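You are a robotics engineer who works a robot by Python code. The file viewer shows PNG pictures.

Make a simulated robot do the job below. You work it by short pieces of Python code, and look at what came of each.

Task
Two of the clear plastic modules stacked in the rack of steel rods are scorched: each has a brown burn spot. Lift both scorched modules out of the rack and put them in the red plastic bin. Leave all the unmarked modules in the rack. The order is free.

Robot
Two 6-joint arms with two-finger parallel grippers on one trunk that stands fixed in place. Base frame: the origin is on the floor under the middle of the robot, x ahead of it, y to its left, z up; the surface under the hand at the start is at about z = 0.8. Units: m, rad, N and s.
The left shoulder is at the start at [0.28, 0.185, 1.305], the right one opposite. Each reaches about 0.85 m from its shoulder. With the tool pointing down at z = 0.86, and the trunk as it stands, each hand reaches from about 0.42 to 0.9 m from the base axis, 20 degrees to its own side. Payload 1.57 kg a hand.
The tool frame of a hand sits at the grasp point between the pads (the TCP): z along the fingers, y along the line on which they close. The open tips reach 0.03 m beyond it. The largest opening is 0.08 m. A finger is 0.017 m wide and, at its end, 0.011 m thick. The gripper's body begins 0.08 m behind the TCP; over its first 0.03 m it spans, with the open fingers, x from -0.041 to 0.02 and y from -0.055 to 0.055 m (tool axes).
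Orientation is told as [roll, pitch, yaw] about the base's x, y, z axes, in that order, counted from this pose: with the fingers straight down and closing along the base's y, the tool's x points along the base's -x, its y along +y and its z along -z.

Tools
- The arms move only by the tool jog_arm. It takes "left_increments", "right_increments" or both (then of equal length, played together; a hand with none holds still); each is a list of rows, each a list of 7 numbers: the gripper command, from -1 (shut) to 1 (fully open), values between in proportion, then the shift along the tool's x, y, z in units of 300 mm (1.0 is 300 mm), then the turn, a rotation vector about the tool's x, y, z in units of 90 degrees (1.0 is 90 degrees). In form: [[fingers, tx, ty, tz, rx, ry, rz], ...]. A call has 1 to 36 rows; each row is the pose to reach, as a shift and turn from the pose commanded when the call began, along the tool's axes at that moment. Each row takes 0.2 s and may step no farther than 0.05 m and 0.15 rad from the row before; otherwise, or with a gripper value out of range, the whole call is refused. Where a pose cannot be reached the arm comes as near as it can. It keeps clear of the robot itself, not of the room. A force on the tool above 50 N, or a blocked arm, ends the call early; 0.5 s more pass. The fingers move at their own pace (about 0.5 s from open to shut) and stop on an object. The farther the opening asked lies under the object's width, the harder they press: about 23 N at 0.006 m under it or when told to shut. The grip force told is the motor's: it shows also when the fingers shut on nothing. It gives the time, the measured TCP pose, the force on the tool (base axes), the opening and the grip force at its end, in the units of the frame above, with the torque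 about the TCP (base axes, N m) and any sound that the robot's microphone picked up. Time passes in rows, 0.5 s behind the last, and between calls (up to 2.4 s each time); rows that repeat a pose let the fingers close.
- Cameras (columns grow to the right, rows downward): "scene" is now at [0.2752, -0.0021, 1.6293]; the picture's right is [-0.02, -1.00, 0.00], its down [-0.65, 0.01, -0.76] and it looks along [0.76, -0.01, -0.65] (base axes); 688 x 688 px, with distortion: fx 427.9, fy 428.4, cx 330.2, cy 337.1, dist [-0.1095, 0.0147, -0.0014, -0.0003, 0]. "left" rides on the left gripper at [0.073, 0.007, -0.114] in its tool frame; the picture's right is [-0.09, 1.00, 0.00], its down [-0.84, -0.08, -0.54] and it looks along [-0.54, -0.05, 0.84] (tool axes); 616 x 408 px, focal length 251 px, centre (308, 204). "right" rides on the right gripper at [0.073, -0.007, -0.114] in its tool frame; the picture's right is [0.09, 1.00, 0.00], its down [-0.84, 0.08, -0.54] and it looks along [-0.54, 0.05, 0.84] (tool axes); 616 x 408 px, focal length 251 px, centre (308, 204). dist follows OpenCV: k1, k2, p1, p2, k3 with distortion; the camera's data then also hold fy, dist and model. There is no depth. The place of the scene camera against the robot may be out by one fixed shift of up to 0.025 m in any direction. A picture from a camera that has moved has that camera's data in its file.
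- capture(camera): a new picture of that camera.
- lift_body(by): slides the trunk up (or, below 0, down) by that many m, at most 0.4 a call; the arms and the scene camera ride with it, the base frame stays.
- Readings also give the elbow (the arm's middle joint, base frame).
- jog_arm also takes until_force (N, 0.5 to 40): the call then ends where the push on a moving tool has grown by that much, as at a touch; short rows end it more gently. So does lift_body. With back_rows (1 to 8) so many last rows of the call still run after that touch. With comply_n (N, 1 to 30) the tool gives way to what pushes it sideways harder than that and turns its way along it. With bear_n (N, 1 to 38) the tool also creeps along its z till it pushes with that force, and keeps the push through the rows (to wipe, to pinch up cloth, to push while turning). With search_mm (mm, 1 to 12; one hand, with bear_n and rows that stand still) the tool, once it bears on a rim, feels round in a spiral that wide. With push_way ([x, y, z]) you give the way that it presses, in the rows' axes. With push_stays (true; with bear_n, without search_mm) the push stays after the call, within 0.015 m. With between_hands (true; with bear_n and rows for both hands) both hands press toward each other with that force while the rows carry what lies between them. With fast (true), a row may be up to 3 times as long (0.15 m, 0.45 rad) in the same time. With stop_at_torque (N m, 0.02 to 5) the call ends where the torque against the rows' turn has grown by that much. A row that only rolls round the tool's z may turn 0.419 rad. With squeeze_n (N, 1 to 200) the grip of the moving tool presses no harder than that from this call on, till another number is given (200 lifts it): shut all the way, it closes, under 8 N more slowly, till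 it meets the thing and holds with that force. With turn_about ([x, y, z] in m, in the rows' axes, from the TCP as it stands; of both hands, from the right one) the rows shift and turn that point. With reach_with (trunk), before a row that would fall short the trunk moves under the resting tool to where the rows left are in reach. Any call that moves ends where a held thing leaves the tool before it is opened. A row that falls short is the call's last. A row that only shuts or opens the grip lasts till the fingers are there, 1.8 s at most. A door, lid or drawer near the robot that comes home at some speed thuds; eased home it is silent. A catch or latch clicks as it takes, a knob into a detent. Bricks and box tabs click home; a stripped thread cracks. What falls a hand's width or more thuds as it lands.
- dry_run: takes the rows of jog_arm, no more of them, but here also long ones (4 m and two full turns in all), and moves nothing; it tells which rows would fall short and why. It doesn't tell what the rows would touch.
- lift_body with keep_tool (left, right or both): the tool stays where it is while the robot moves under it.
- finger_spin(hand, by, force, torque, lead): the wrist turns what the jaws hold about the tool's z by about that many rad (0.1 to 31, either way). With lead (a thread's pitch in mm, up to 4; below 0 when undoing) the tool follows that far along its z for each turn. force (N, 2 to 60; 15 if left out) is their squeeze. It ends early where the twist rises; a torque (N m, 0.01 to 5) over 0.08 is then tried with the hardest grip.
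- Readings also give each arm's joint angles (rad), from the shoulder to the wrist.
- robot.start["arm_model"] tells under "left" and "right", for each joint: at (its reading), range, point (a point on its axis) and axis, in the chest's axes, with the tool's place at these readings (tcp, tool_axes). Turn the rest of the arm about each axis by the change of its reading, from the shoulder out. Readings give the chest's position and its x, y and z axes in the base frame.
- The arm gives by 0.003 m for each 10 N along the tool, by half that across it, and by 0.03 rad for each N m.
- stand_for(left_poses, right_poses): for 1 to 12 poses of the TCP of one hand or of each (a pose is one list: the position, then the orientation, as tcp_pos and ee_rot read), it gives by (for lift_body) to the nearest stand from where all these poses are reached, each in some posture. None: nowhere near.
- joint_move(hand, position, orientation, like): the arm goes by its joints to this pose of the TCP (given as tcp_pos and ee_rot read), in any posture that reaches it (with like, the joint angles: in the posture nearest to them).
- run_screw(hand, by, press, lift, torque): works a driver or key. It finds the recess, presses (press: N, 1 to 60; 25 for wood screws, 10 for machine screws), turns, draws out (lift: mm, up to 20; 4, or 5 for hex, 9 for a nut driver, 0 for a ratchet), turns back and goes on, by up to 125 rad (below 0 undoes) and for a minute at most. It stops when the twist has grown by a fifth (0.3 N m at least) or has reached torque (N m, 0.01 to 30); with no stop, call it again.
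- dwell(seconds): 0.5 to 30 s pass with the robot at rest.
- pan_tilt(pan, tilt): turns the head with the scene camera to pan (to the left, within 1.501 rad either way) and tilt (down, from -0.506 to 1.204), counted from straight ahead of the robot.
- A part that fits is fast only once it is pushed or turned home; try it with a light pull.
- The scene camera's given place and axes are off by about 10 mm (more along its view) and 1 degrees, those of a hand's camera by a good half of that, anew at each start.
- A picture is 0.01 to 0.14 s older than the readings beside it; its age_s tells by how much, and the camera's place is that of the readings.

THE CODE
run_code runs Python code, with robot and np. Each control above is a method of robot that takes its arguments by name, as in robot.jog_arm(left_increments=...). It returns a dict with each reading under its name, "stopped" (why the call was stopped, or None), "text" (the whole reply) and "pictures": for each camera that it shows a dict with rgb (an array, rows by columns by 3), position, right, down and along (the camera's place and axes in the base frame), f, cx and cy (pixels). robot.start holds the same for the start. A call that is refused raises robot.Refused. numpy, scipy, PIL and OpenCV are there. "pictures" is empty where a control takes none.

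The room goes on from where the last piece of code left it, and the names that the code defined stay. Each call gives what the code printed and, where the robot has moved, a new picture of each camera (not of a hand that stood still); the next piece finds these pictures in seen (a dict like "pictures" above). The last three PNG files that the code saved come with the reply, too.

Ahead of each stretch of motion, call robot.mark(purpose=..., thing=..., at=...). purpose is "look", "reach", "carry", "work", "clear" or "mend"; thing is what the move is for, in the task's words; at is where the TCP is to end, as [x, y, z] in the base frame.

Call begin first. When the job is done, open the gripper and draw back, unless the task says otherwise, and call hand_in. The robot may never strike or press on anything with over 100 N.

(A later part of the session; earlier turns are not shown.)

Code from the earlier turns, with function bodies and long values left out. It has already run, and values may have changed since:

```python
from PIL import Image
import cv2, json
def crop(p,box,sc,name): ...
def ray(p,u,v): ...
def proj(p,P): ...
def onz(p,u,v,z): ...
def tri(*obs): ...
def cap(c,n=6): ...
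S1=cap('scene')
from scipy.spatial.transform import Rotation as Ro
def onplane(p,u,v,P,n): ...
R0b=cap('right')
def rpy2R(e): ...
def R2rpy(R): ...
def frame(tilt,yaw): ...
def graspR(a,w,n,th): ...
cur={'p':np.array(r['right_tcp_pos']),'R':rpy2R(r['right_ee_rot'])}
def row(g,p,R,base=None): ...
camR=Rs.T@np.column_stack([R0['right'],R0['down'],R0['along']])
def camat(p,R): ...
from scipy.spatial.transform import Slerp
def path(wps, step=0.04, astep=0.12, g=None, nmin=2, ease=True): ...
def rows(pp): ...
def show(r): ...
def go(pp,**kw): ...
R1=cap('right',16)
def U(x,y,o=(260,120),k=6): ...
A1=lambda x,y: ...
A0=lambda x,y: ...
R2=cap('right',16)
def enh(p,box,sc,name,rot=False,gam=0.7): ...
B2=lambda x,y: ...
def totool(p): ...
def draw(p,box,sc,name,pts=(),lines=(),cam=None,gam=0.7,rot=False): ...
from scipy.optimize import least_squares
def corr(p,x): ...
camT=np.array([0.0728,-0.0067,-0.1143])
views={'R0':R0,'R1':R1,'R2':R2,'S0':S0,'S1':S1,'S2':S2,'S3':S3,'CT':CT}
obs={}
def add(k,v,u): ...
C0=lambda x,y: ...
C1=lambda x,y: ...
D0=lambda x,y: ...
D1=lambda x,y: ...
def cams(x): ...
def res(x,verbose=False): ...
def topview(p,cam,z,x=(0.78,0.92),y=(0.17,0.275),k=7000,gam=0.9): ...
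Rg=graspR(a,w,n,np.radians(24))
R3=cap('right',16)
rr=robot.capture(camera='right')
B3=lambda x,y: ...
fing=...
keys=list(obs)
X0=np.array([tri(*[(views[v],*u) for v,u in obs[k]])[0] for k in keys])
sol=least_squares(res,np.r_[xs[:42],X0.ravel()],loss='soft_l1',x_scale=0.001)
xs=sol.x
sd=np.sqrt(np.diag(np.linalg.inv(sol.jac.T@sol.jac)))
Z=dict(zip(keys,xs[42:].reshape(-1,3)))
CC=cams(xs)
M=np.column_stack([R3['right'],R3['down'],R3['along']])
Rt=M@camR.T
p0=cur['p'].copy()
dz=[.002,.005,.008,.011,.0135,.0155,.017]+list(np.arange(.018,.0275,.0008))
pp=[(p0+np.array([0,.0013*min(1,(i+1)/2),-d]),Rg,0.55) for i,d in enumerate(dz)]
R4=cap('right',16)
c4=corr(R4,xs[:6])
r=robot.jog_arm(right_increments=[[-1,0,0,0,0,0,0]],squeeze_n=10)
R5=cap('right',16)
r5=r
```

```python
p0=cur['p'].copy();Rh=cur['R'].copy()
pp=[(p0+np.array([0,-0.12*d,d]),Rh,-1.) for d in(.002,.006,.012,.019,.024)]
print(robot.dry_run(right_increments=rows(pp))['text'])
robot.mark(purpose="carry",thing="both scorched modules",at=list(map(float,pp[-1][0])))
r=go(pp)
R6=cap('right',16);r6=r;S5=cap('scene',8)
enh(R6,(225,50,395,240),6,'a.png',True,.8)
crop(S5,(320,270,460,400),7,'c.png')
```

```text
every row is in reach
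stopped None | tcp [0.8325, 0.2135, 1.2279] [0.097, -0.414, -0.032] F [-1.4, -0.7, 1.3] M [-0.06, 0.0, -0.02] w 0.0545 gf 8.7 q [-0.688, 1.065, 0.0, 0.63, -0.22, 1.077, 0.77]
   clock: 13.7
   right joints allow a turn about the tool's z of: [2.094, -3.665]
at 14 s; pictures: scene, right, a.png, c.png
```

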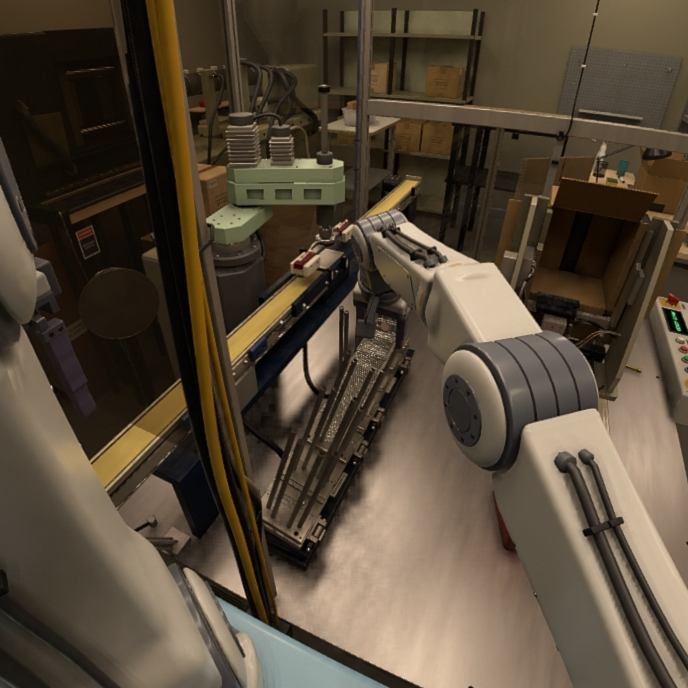

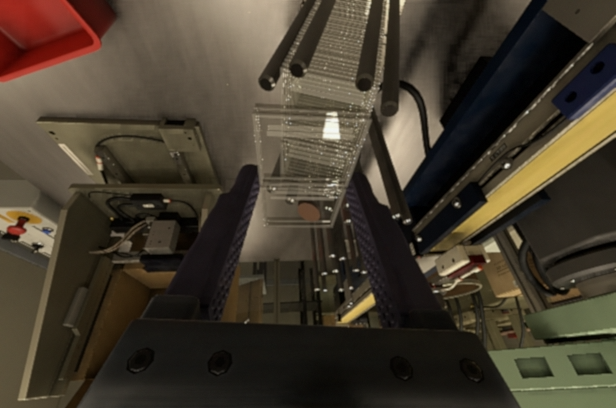

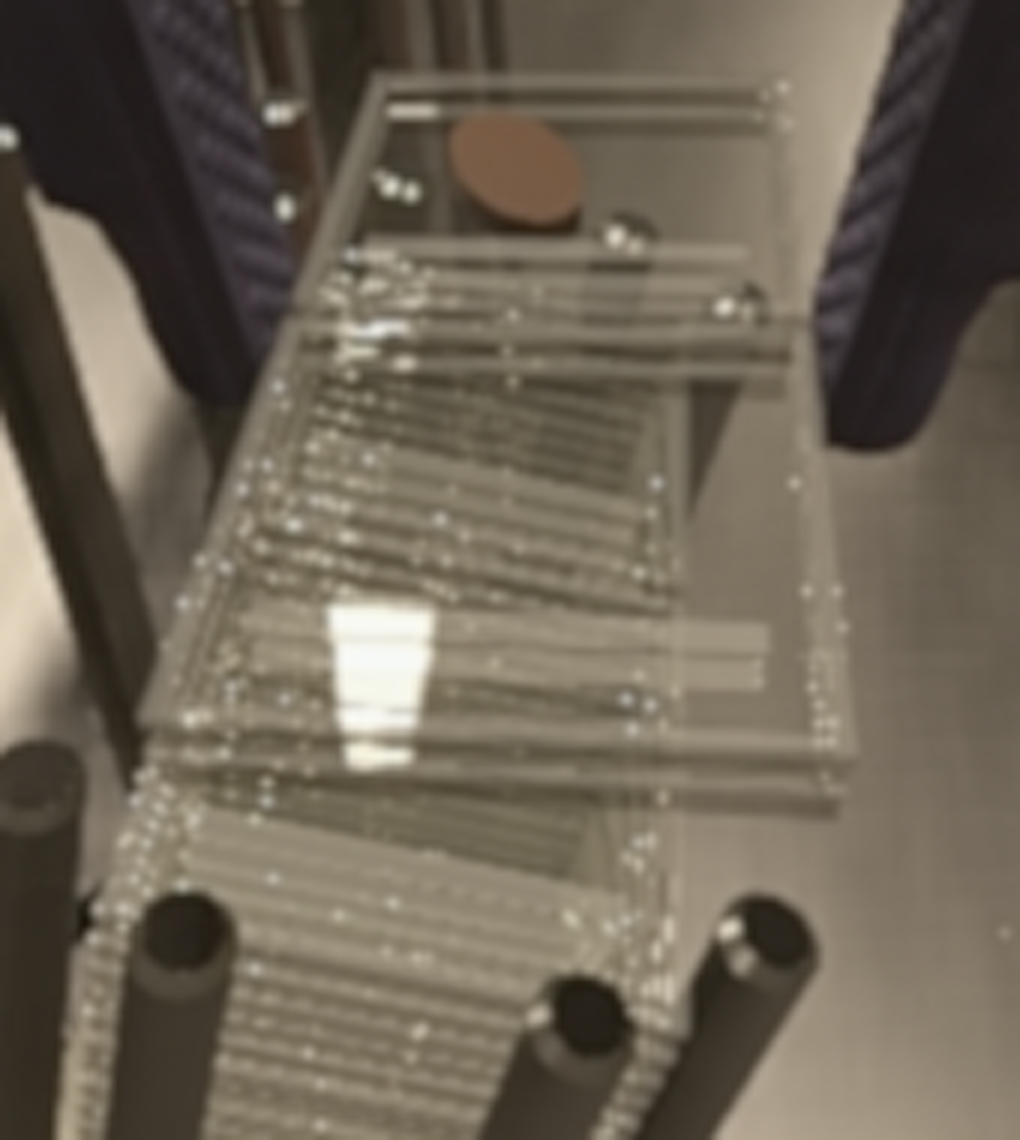

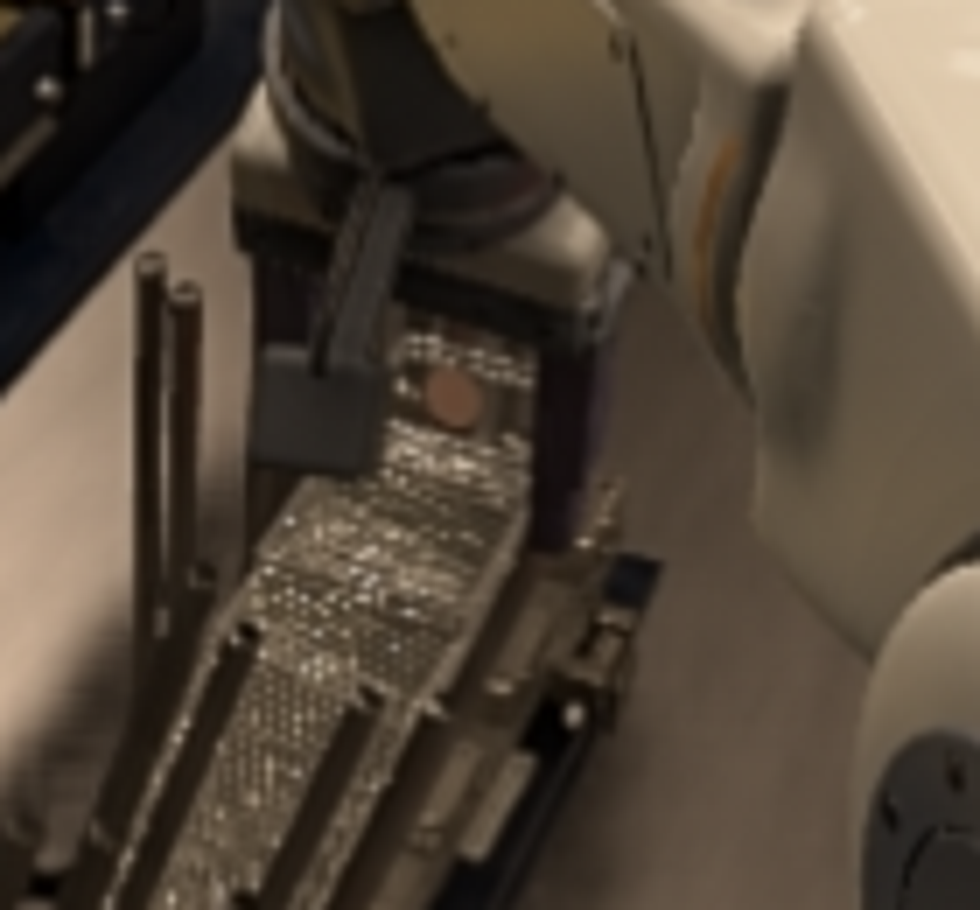

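```python
cS0,cR0,cS1=CC['S0'],CC['R0'],CC['S1']
Bc={}
for k,(a_,b_) in {'FL':((72,197),(645,460)),'FR':((528,56),(212,556)),'NR':((729,335),(96,260)),'NL':((232,510),(574,141))}.items():
    Bc[k],e=tri((cS0,329.5+a_[0]/6,359.5+a_[1]/6),(cR0,244.5+b_[0]/7,139.5+b_[1]/7));print(k,Bc[k],e)
print('floor FR',tri((cS0,329.5+495/6,359.5+215/6),(cR0,244.5+240/7,139.5+435/7)))
print('foot NL',tri((cS0,329.5+225/6,359.5+615/6),(cR0,244.5+548/7,139.5+88/7)))
def tv(p,cam,z,x=(0.72,1.12),y=(-0.38,0.04),k=1600):
    xs_=np.arange(x[1],x[0],-1/k);ys_=np.arange(y[1],y[0],-1/k)
    Xg,Yg=np.meshgrid(xs_,ys_,indexing='ij');P=np.stack([Xg,Yg,np.full_like(Xg,z)],-1).reshape(-1,3)
    u,v=proj(cam,P).reshape(2,*Xg.shape)
    im=cv2.remap(p['rgb'],u.astype(np.float32),v.astype(np.float32),cv2.INTER_CUBIC).copy()
    for xx in np.arange(np.ceil(x[0]*20),x[1]*20+.1)*5:
        rr=int((x[1]-xx/100)*k);cv2.line(im,(0,rr),(im.shape[1],rr),(0,160,0),1);cv2.putText(im,'%d'%xx,(4,rr-2),0,.4,(0,255,0))
    for yy in np.arange(np.ceil(y[0]*20),y[1]*20+.1)*5:
        cc=int((y[1]-yy/100)*k);cv2.line(im,(cc,0),(cc,im.shape[0]),(0,160,0),1);cv2.putText(im,'%d'%yy,(cc+2,14),0,.4,(0,255,0))
    return im
zr=0.875
Image.fromarray(np.vstack([np.hstack([tv(S1,cS1,zr),tv(R0b,cR0,zr)]),np.hstack([tv(R1,CC['R1'],zr),tv(R3,CC['R3'],zr)])])).save('a.png')
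```

```text
FL [ 0.9351 -0.0527  0.8818] [0.0008, 0.0008]
FR [ 1.0077 -0.2468  0.8796] [0.0009, 0.0009]
NR [ 0.8534 -0.2964  0.8858] [0.0019, 0.0019]
NL [ 0.7844 -0.1038  0.8837] [0.0011, 0.0011]
floor FR (array([ 0.9909, -0.2406,  0.799 ]), [0.001, 0.001])
foot NL (array([ 0.7953, -0.1073,  0.7992]), [0.0014, 0.0014])
at 14 s; pictures: a.png
```

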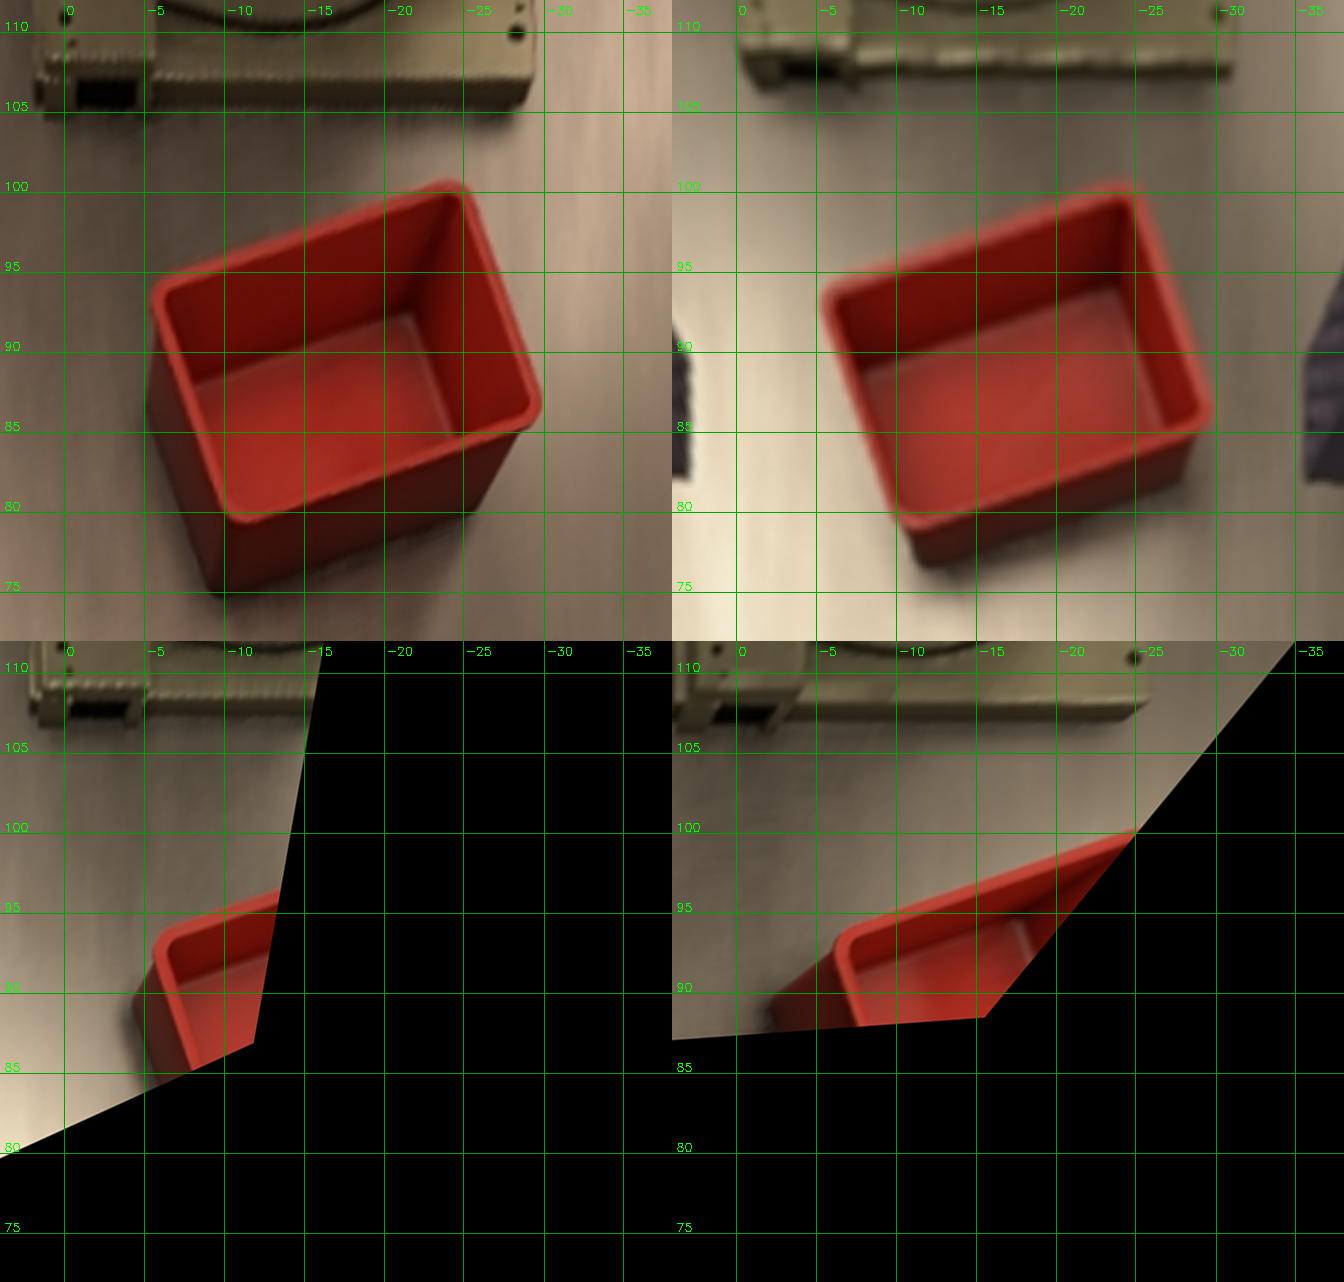

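```python
yawb=np.radians(18.5)
ab,wb,nb=frame(np.radians(3),yawb)
Rb=graspR(ab,wb,nb,np.radians(24))
tipb=np.array([0.896,-0.175,0.809])-0.005*ab
pb=tipb-0.03*Rb[:,2]; print(pb)
sl=Slerp([0,1],Ro.from_matrix([cur['R'],Rb])); Ri=lambda t:sl(t).as_matrix()
pp=path([([0.830,0.17,1.238],Ri(.03),-1.),([0.832,0.08,1.228],Ri(.2),-1.),([0.86,-0.10,1.11],Ri(.75),-1.),(pb+[-0.002,0.008,0.15],Ri(1),-1.),(pb+[0,0,0.09],Rb,-1.)],step=0.034)
print(len(pp),robot.dry_run(right_increments=rows(pp)+[row(-1,pb,Rb)])['text'])
print(np.array([q[0] for q in pp]))
robot.mark(purpose="carry",thing="both scorched modules, to the red plastic bin",at=list(map(float,pb)))
r=go(pp)
R7=cap('right',16);r7=r;S6=cap('scene',12)
enh(R7,(150,20,470,300),3.5,'a.png',True,.9)
crop(S6,(328,294,428,414),9,'b.png')
enh(R7,(245,95,375,245),7,'c.png',True,.9)
```

```text
[ 0.8801 -0.1818  0.8364]
18 every row is in reach
[[ 0.8312  0.1946  1.2338]
 [ 0.83    0.1621  1.2379]
 [ 0.8305  0.1284  1.2354]
 [ 0.8315  0.0952  1.2307]
 [ 0.8328  0.0643  1.2243]
 [ 0.8357  0.0338  1.2129]
 [ 0.8398  0.0038  1.197 ]
 [ 0.8448 -0.0251  1.1776]
 [ 0.8501 -0.0524  1.1559]
 [ 0.8553 -0.0775  1.1331]
 [ 0.8599 -0.0997  1.1103]
 [ 0.8646 -0.1207  1.086 ]
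 [ 0.8696 -0.141   1.0584]
 [ 0.8741 -0.1584  1.0287]
 [ 0.8774 -0.1708  0.998 ]
 [ 0.8791 -0.1776  0.9667]
 [ 0.88   -0.1811  0.94  ]
 [ 0.8801 -0.1818  0.9264]]
stopped None | tcp [0.8793, -0.181, 0.9266] [0.055, -0.423, 0.295] F [0.0, 0.1, -0.1] M [0.0, -0.01, 0.02] w 0.0545 gf 8.2 q [0.066, 1.309, 0.0, 1.251, 0.785, 0.283, -1.101]
   clock: 17.8
   right joints allow a turn about the tool's z of: [4.014, -1.92]
at 18 s; pictures: scene, right, a.png, b.png, c.png
```

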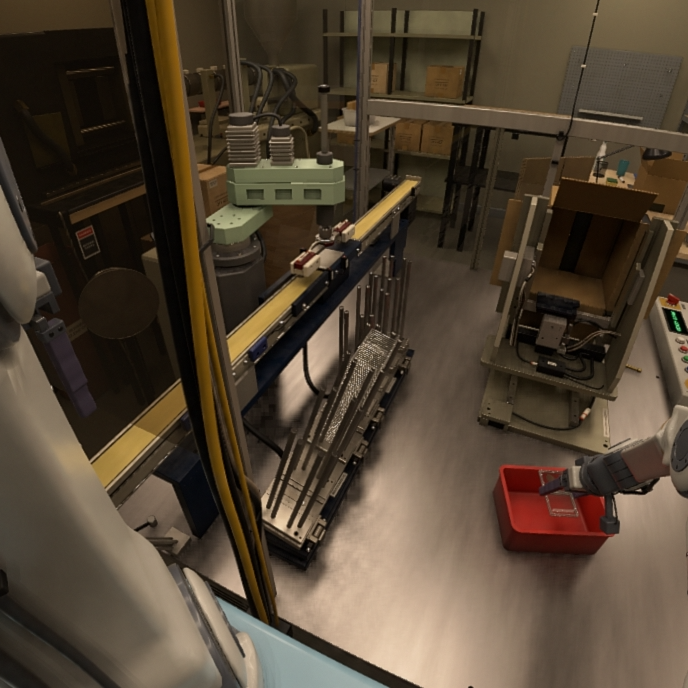

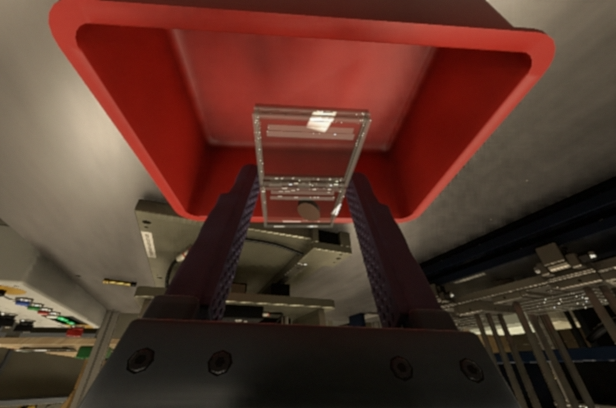

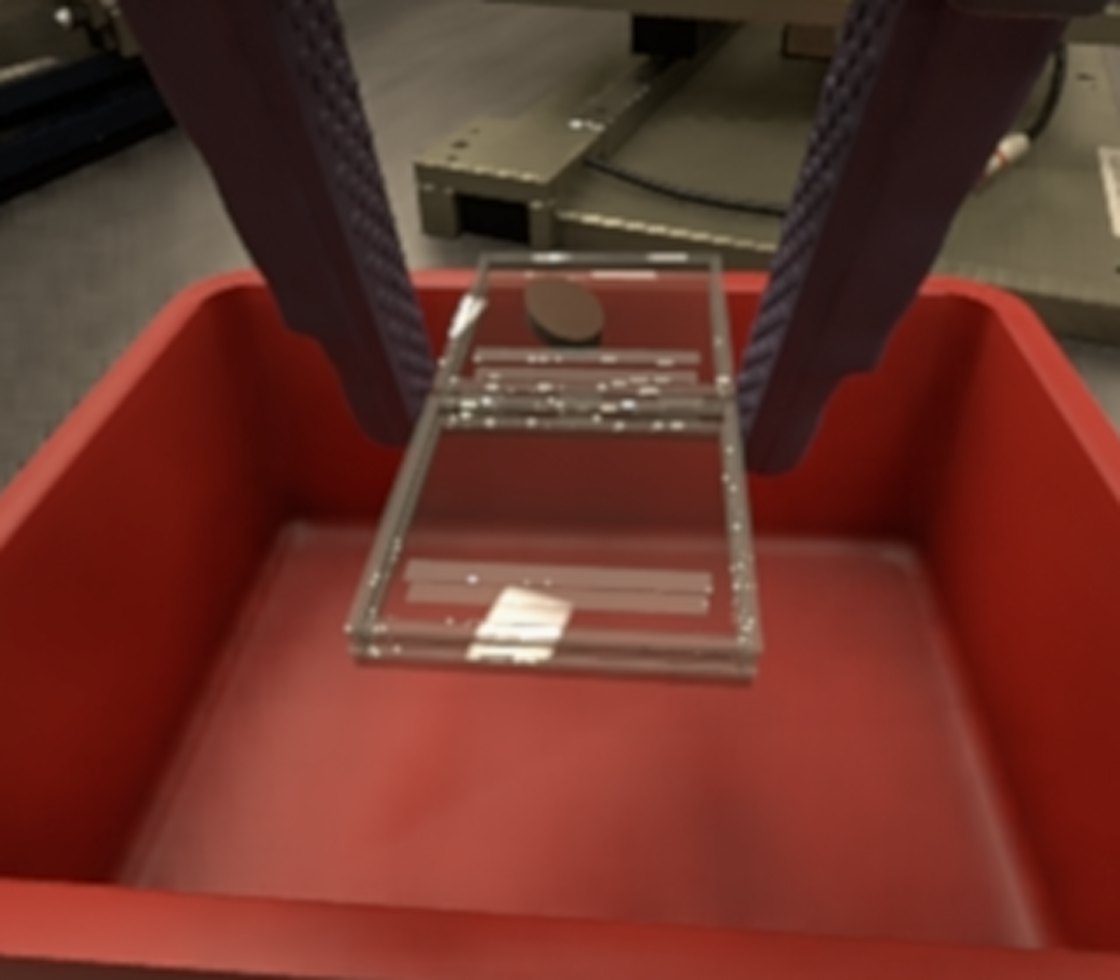

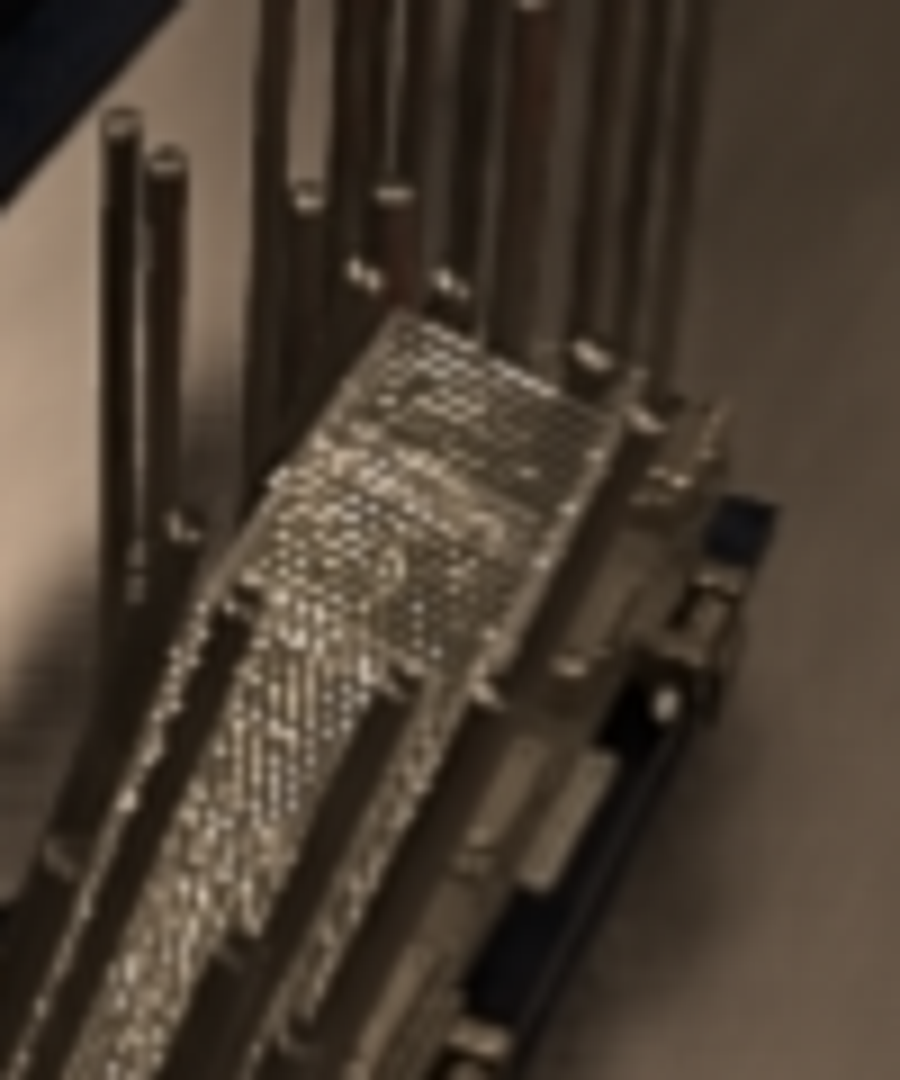

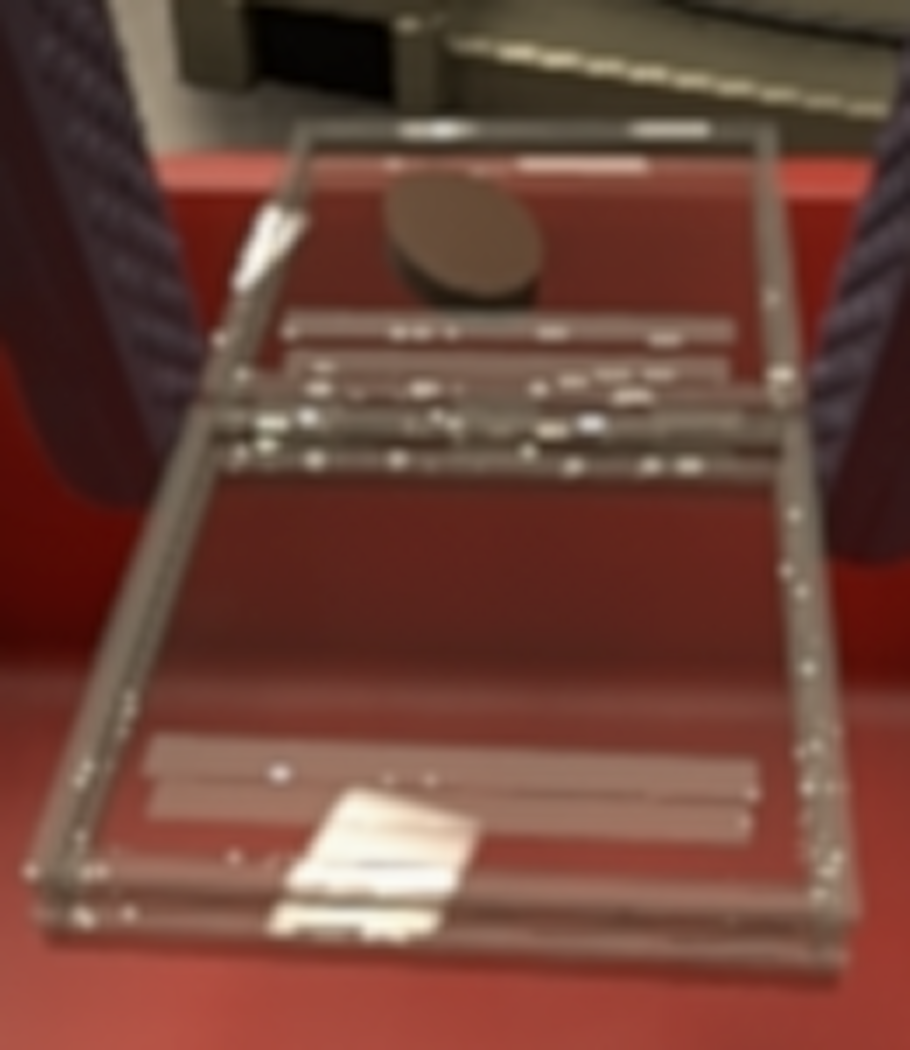

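```python
c7=corr(R7,xs[:6])
print('floor FR',tri((c7,207.5,145),(cS0,329.5+495/6,359.5+215/6),(cR0,244.5+240/7,139.5+435/7)))
print('rim NR',tri((c7,47,-3),(cS0,329.5+729/6,359.5+335/6),(cR0,244.5+96/7,139.5+260/7)))
print('rim NL',tri((c7,559,33),(cS0,329.5+232/6,359.5+510/6),(cR0,244.5+574/7,139.5+141/7)))
cB=np.array([0.896,-0.175,0]);a0=np.array([np.cos(yawb),np.sin(yawb),0]);w0=np.array([-np.sin(yawb),np.cos(yawb),0])
loc=lambda P:np.array([(P-cB)@a0,(P-cB)@w0,P[2]]).round(4)
for nm,uv,z in[('near rim inner',(300,37),.88),('near rim outer',(300,15),.88),('far rim inner',(225,216),.88),('far floor',(235,146),.803),('far floor',(375,151),.803)]: print(nm,loc(onz(c7,*uv,z)))
# module corners carried from the grasp
Rg5=rpy2R(r5['right_ee_rot']);pg5=np.array(r5['right_tcp_pos'])+[0.0005,0.001,0]
for k in('cFL','cFR','cNL','cNR'):
    t=Rg5.T@(Z[k]-pg5);print(k,loc(pb+Rb@t))
print('cam',loc(pb+Rb@camT))
crop(S6,(490,420,688,570),5,'a.png')
```

```text
floor FR (array([ 0.9899, -0.2408,  0.8009]), [0.0012, 0.0014, 0.0009])
rim NR (array([ 0.8527, -0.2966,  0.8826]), [0.0045, 0.0038, 0.0018])
rim NL (array([ 0.7826, -0.1042,  0.885 ]), [0.0021, 0.0021, 0.0007])
near rim inner [-0.076  -0.0047  0.88  ]
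near rim outer [-0.084  -0.0052  0.88  ]
far rim inner [ 0.0798 -0.0659  0.88  ]
far floor [ 0.0664 -0.0646  0.803 ]
far floor [0.0652 0.0858 0.803 ]
cFL [0.0563 0.0296 0.8119]
cFR [ 0.0497 -0.0252  0.8143]
cNL [-0.0507  0.0285  0.8102]
cNR [-0.0529 -0.026   0.8112]
cam [-0.1302 -0.012   0.9107]
at 18 s; pictures: a.png
```

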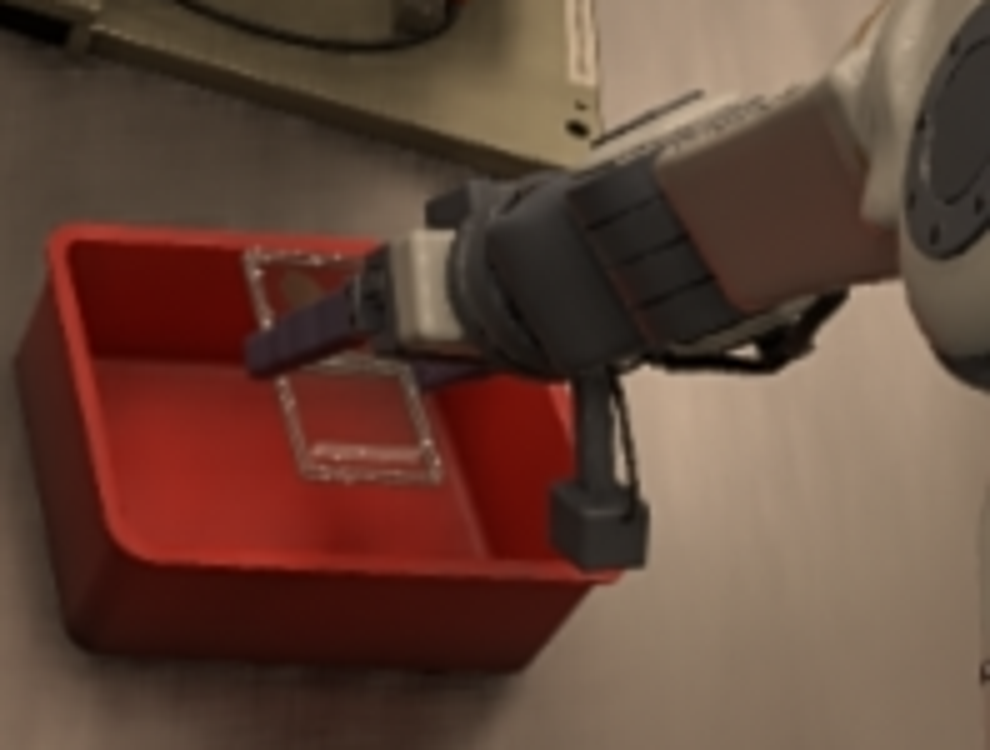

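```python
pb2=pb-0.002*a0
robot.mark(purpose="carry",thing="both scorched modules, onto the floor of the red plastic bin",at=list(map(float,pb2)))
pp=path([(pb2+[0,0,0.011],Rb,-1.)],step=0.02)
r=go(pp)
if not r['stopped']:
    p0=cur['p'].copy()
    pp=[(p0-[0,0,d],Rb,-1.) for d in np.arange(.0015,.019,.0011)]
    r=go(pp,until_force=2.0)
R8=cap('right',12);r8=r
enh(R8,(225,70,395,260),6,'a.png',True,.8)
```

```text
stopped None | tcp [0.8774, -0.1818, 0.8472] [0.055, -0.423, 0.295] F [0.3, 0.1, 0.8] M [-0.02, 0.03, 0.03] w 0.0545 gf 8.1 q [0.068, 1.539, 0.0, 1.038, 0.833, 0.271, -1.148]
   clock: 19.2
   right joints allow a turn about the tool's z of: [4.189, -1.92]
stopped stopped in row 12 (right hand): the force on the tool changed by as much as was asked; the commanded pose now lies on the row's line, as far along as the tool got | tcp [0.8785, -0.181, 0.8367] [0.055, -0.423, 0.295] F [0.5, 0.5, 0.7] M [0.0, 0.0, 0.01] w 0.0545 gf 7.8 q [0.066, 1.576, 0.0, 0.998, 0.817, 0.274, -1.133]
   clock: 22.1
   right joints allow a turn about the tool's z of: [4.189, -1.92]
   stopped in row 12 (right hand): the force on the tool changed by as much as was asked; the commanded pose now lies on the row's line, as far along as the tool got
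at 22 s; pictures: scene, right, a.png
```

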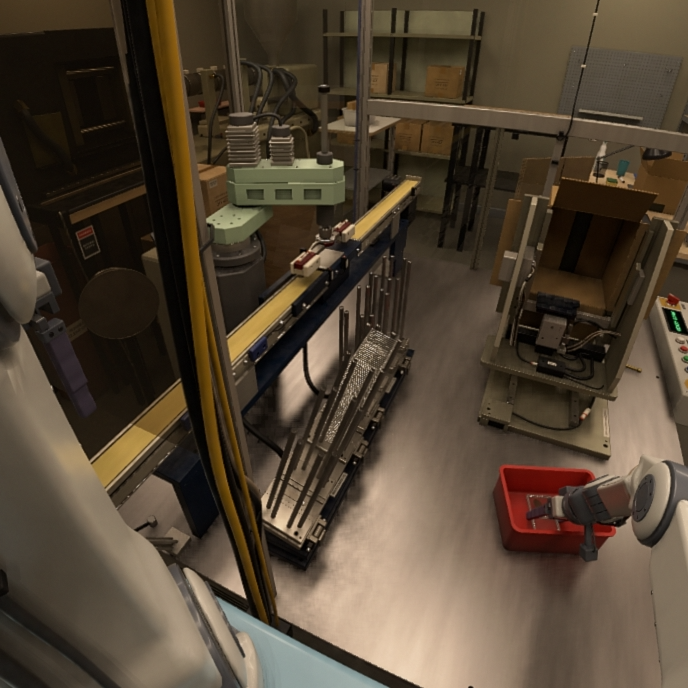

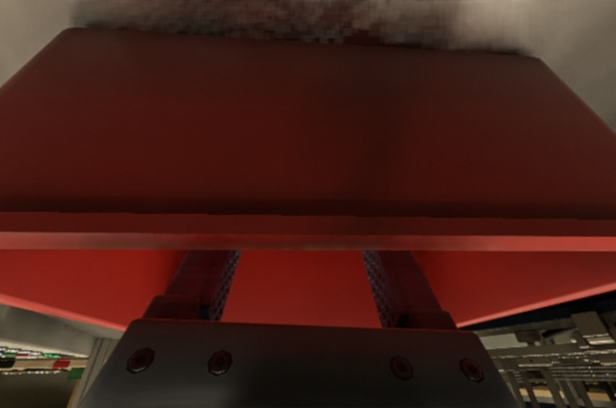

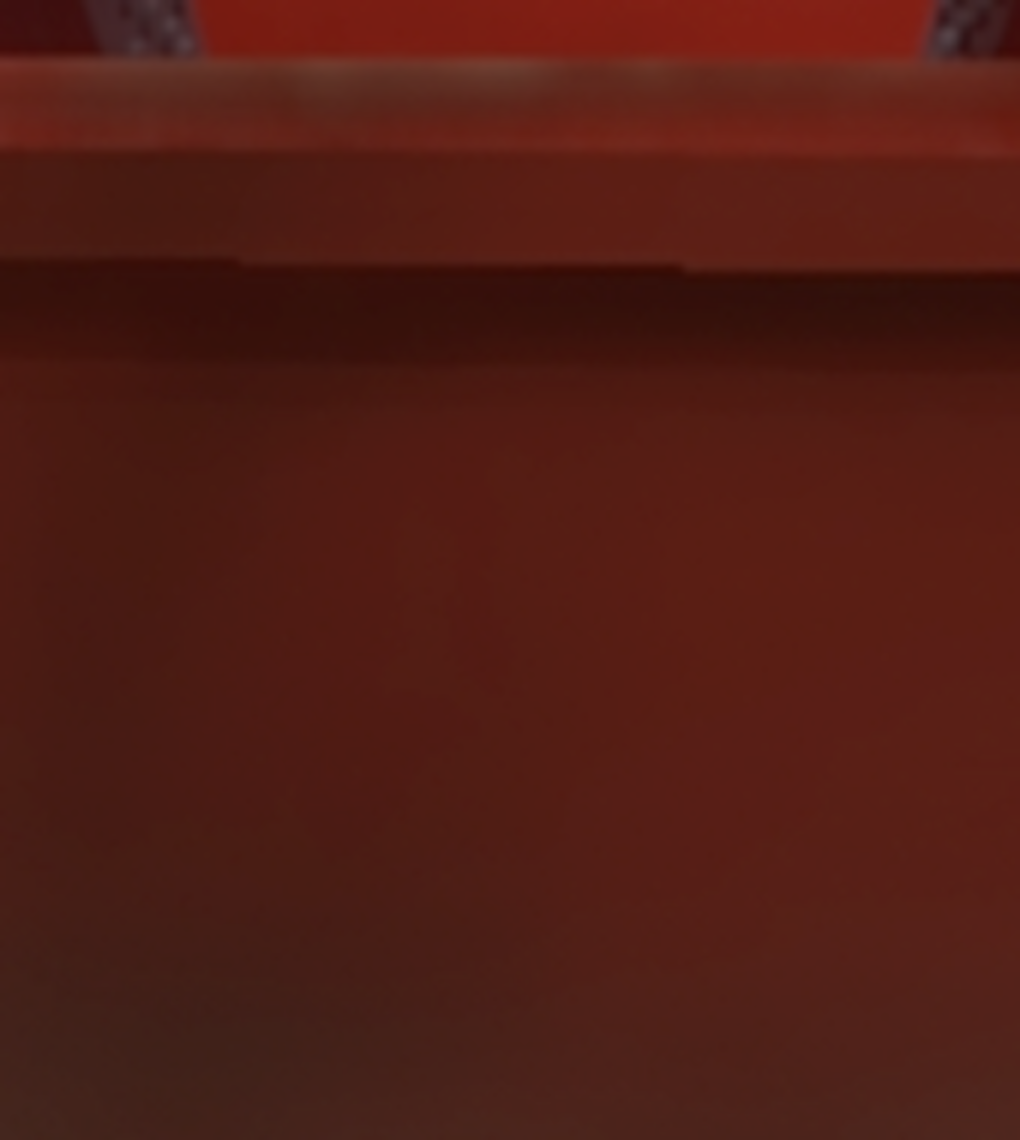

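```python
p0=cur['p'].copy();Rh=cur['R'].copy()
pe=p0+np.array([-0.03,-0.012,0.19])
robot.mark(purpose="clear",thing="both scorched modules in the red plastic bin",at=list(map(float,pe)))
cur['g']=1.0
pp=[(p0+[0,0,.0005],Rh,1.)]*3+path([(p0+[0,0,0.085],Rh,1.),(pe,Rh,1.)],step=0.032)
print(robot.dry_run(right_increments=rows(pp))['text'])
r=go(pp)
R9=cap('right',16);S7=cap('scene',12)
enh(R9,(200,0,420,150),5,'a.png',True,.9)
crop(S7,(485,450,625,565),7,'b.png')
Image.fromarray(np.hstack([cv2.resize(S_['rgb'][290:470,300:430],None,fx=5,fy=5,interpolation=cv2.INTER_CUBIC) for S_ in(S1,S7)])).save('c.png')
```

```text
every row is in reach
stopped None | tcp [0.8481, -0.1936, 1.0267] [0.055, -0.423, 0.295] F [0.1, 0.3, -0.5] M [0.02, -0.02, -0.01] w 0.0797 gf 0.0 q [0.098, 0.991, 0.0, 1.564, 0.787, 0.297, -1.129]
   clock: 25.1
   right joints allow a turn about the tool's z of: [4.189, -1.92]
at 25 s; pictures: scene, right, a.png, b.png, c.png
```

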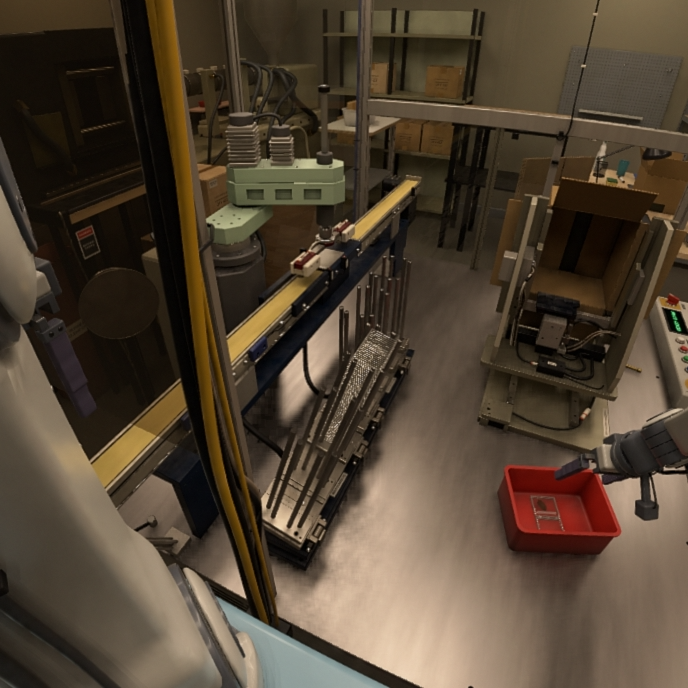

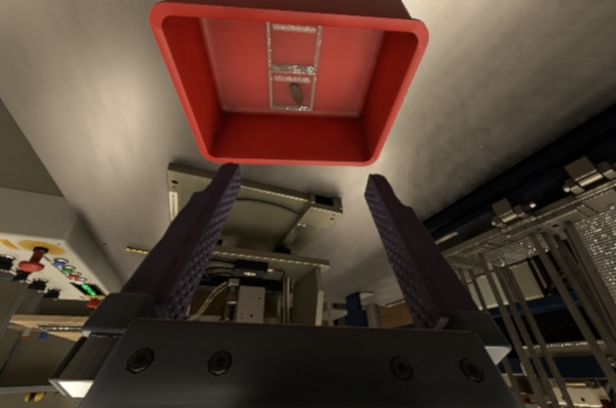

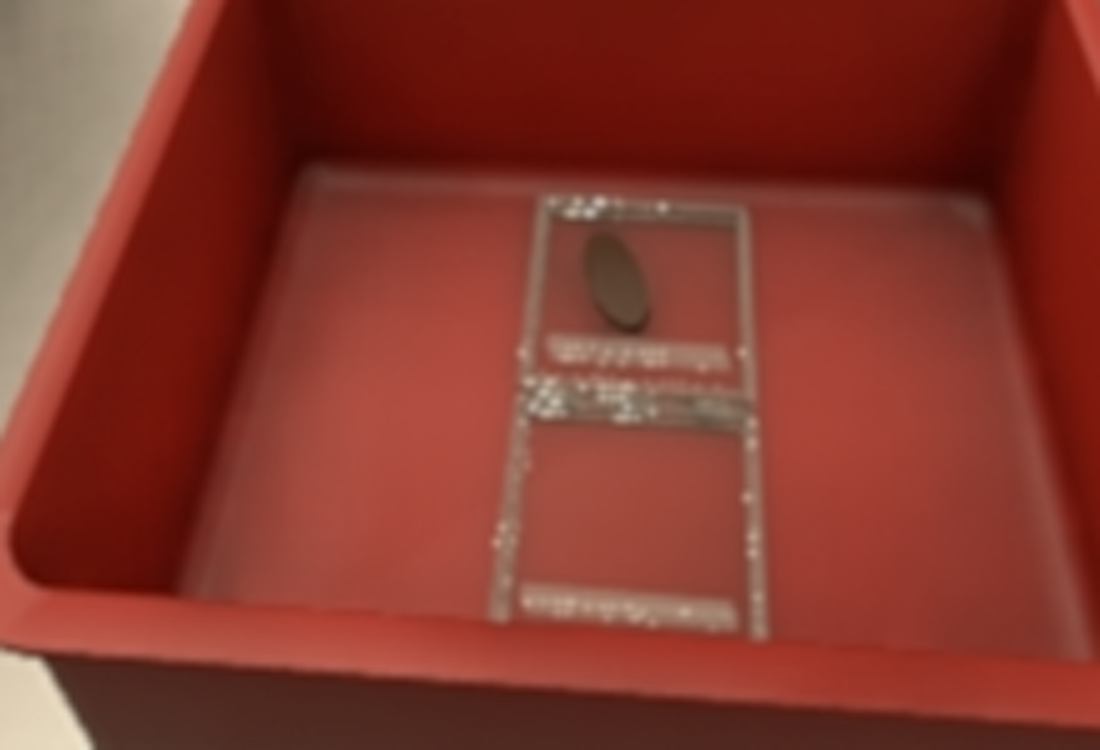

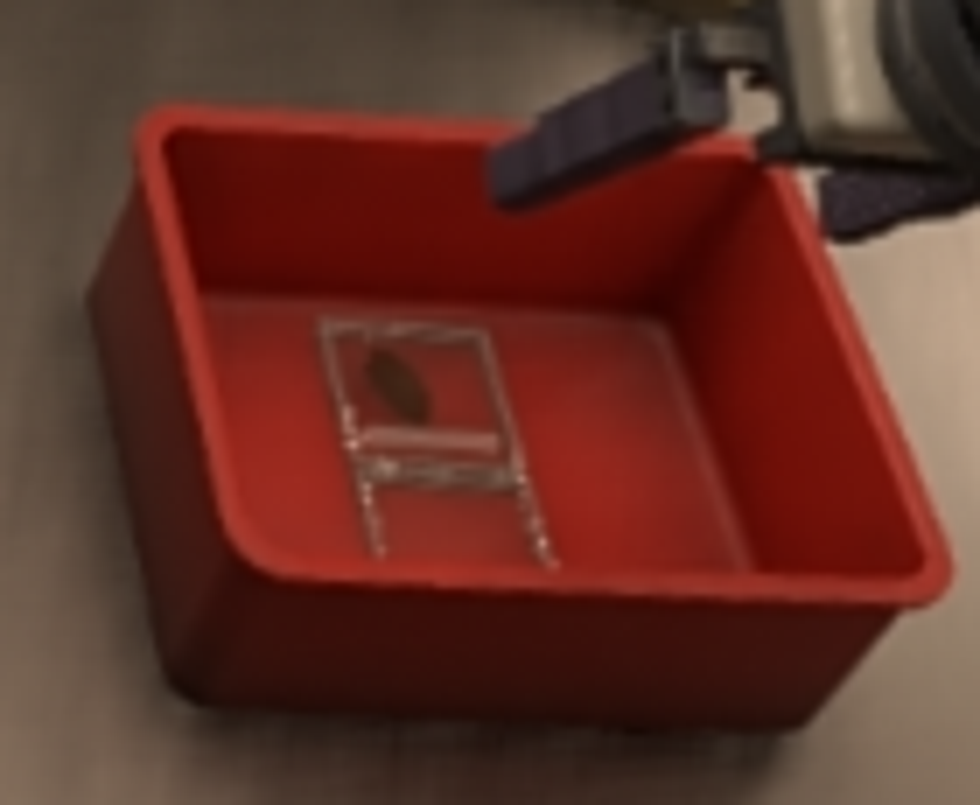

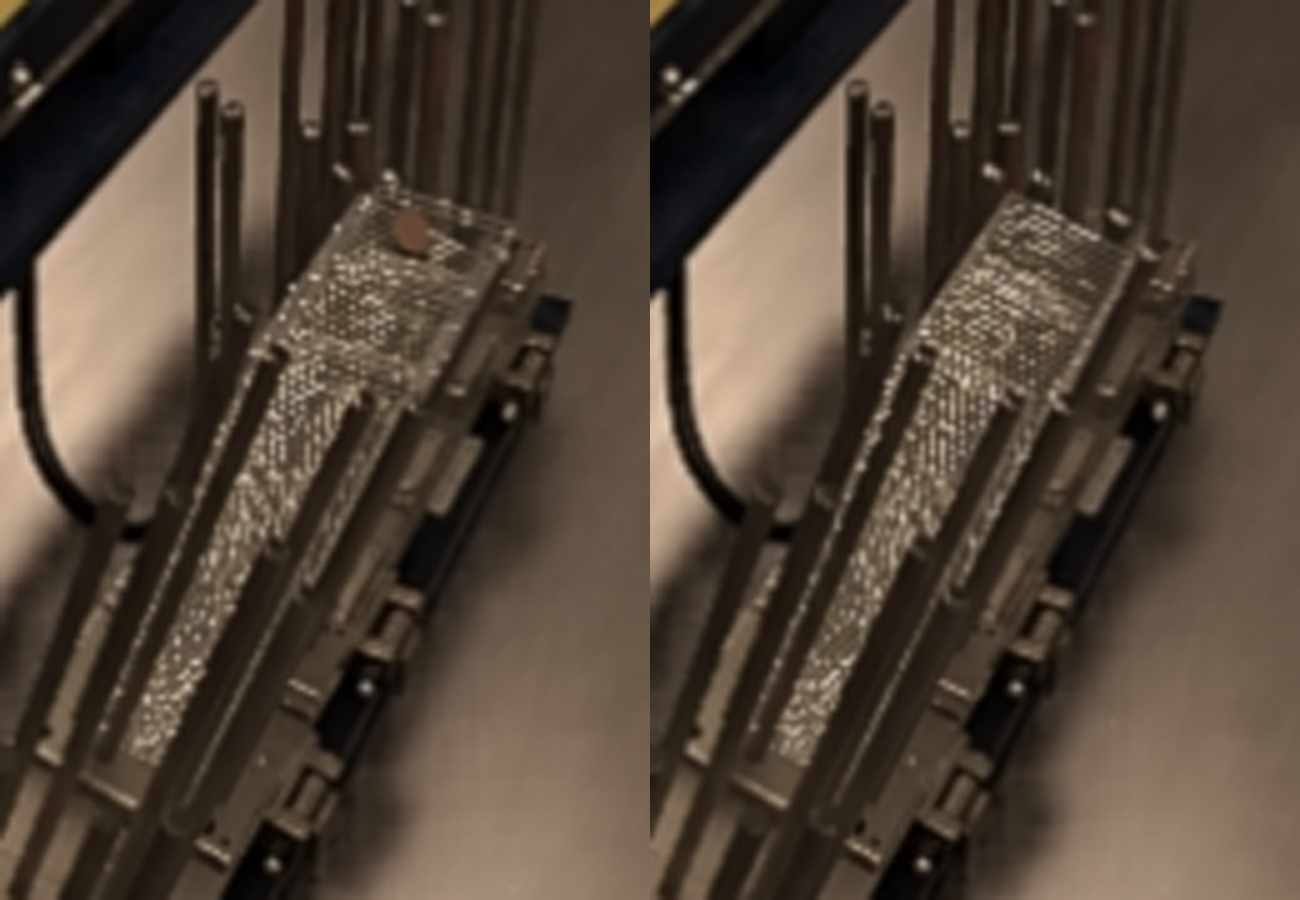

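```python
cS7=corr(S7,xs[6:12])
def rimc(S_,c):
    im=tv(S_,c,0.882,k=1000).astype(int); m=(im[...,0]>im[...,1]*1.9)&(im[...,0]>50)
    return m
def redmask(S_):
    im=S_['rgb'].astype(int); m=(im[...,0]>im[...,1]*2)&(im[...,0]>70); m[:455]=0; m[:,:480]=0; return m
for nm,S_ in(('before',S1),('after',S7)):
    m=redmask(S_);v,u=np.nonzero(m)
    i=np.argmax(u);j=np.argmin(u+v);print(nm,onz(cS7,u[i],v[i],.882),onz(cS7,u[j],v[j],.882))
def z_(p,box,sc,gam=0.7):
    im=p['rgb'][box[1]:box[3],box[0]:box[2]].astype(np.float32)/255
    im=cv2.resize(im,None,fx=sc,fy=sc,interpolation=cv2.INTER_LANCZOS4).clip(0,1)*2.0
    return (im.clip(0,1)**gam*255).astype(np.uint8)[::-1,::-1]
Image.fromarray(np.hstack([z_(R7,(290,190,330,230),14),z_(R6,(290,190,330,230),14),z_(R9,(277,73,317,113),14)])).save('a.png')
enh(R9,(420,170,616,408),5,'b.png',True,.7)
enh(R7,(420,230,616,408),5,'c.png',True,.7)
```

```text
before [ 0.865  -0.2946  0.882 ] [ 0.9374 -0.058   0.882 ]
after [ 0.8711 -0.3045  0.882 ] [ 0.9382 -0.0666  0.882 ]
at 25 s; pictures: a.png, b.png, c.png
```

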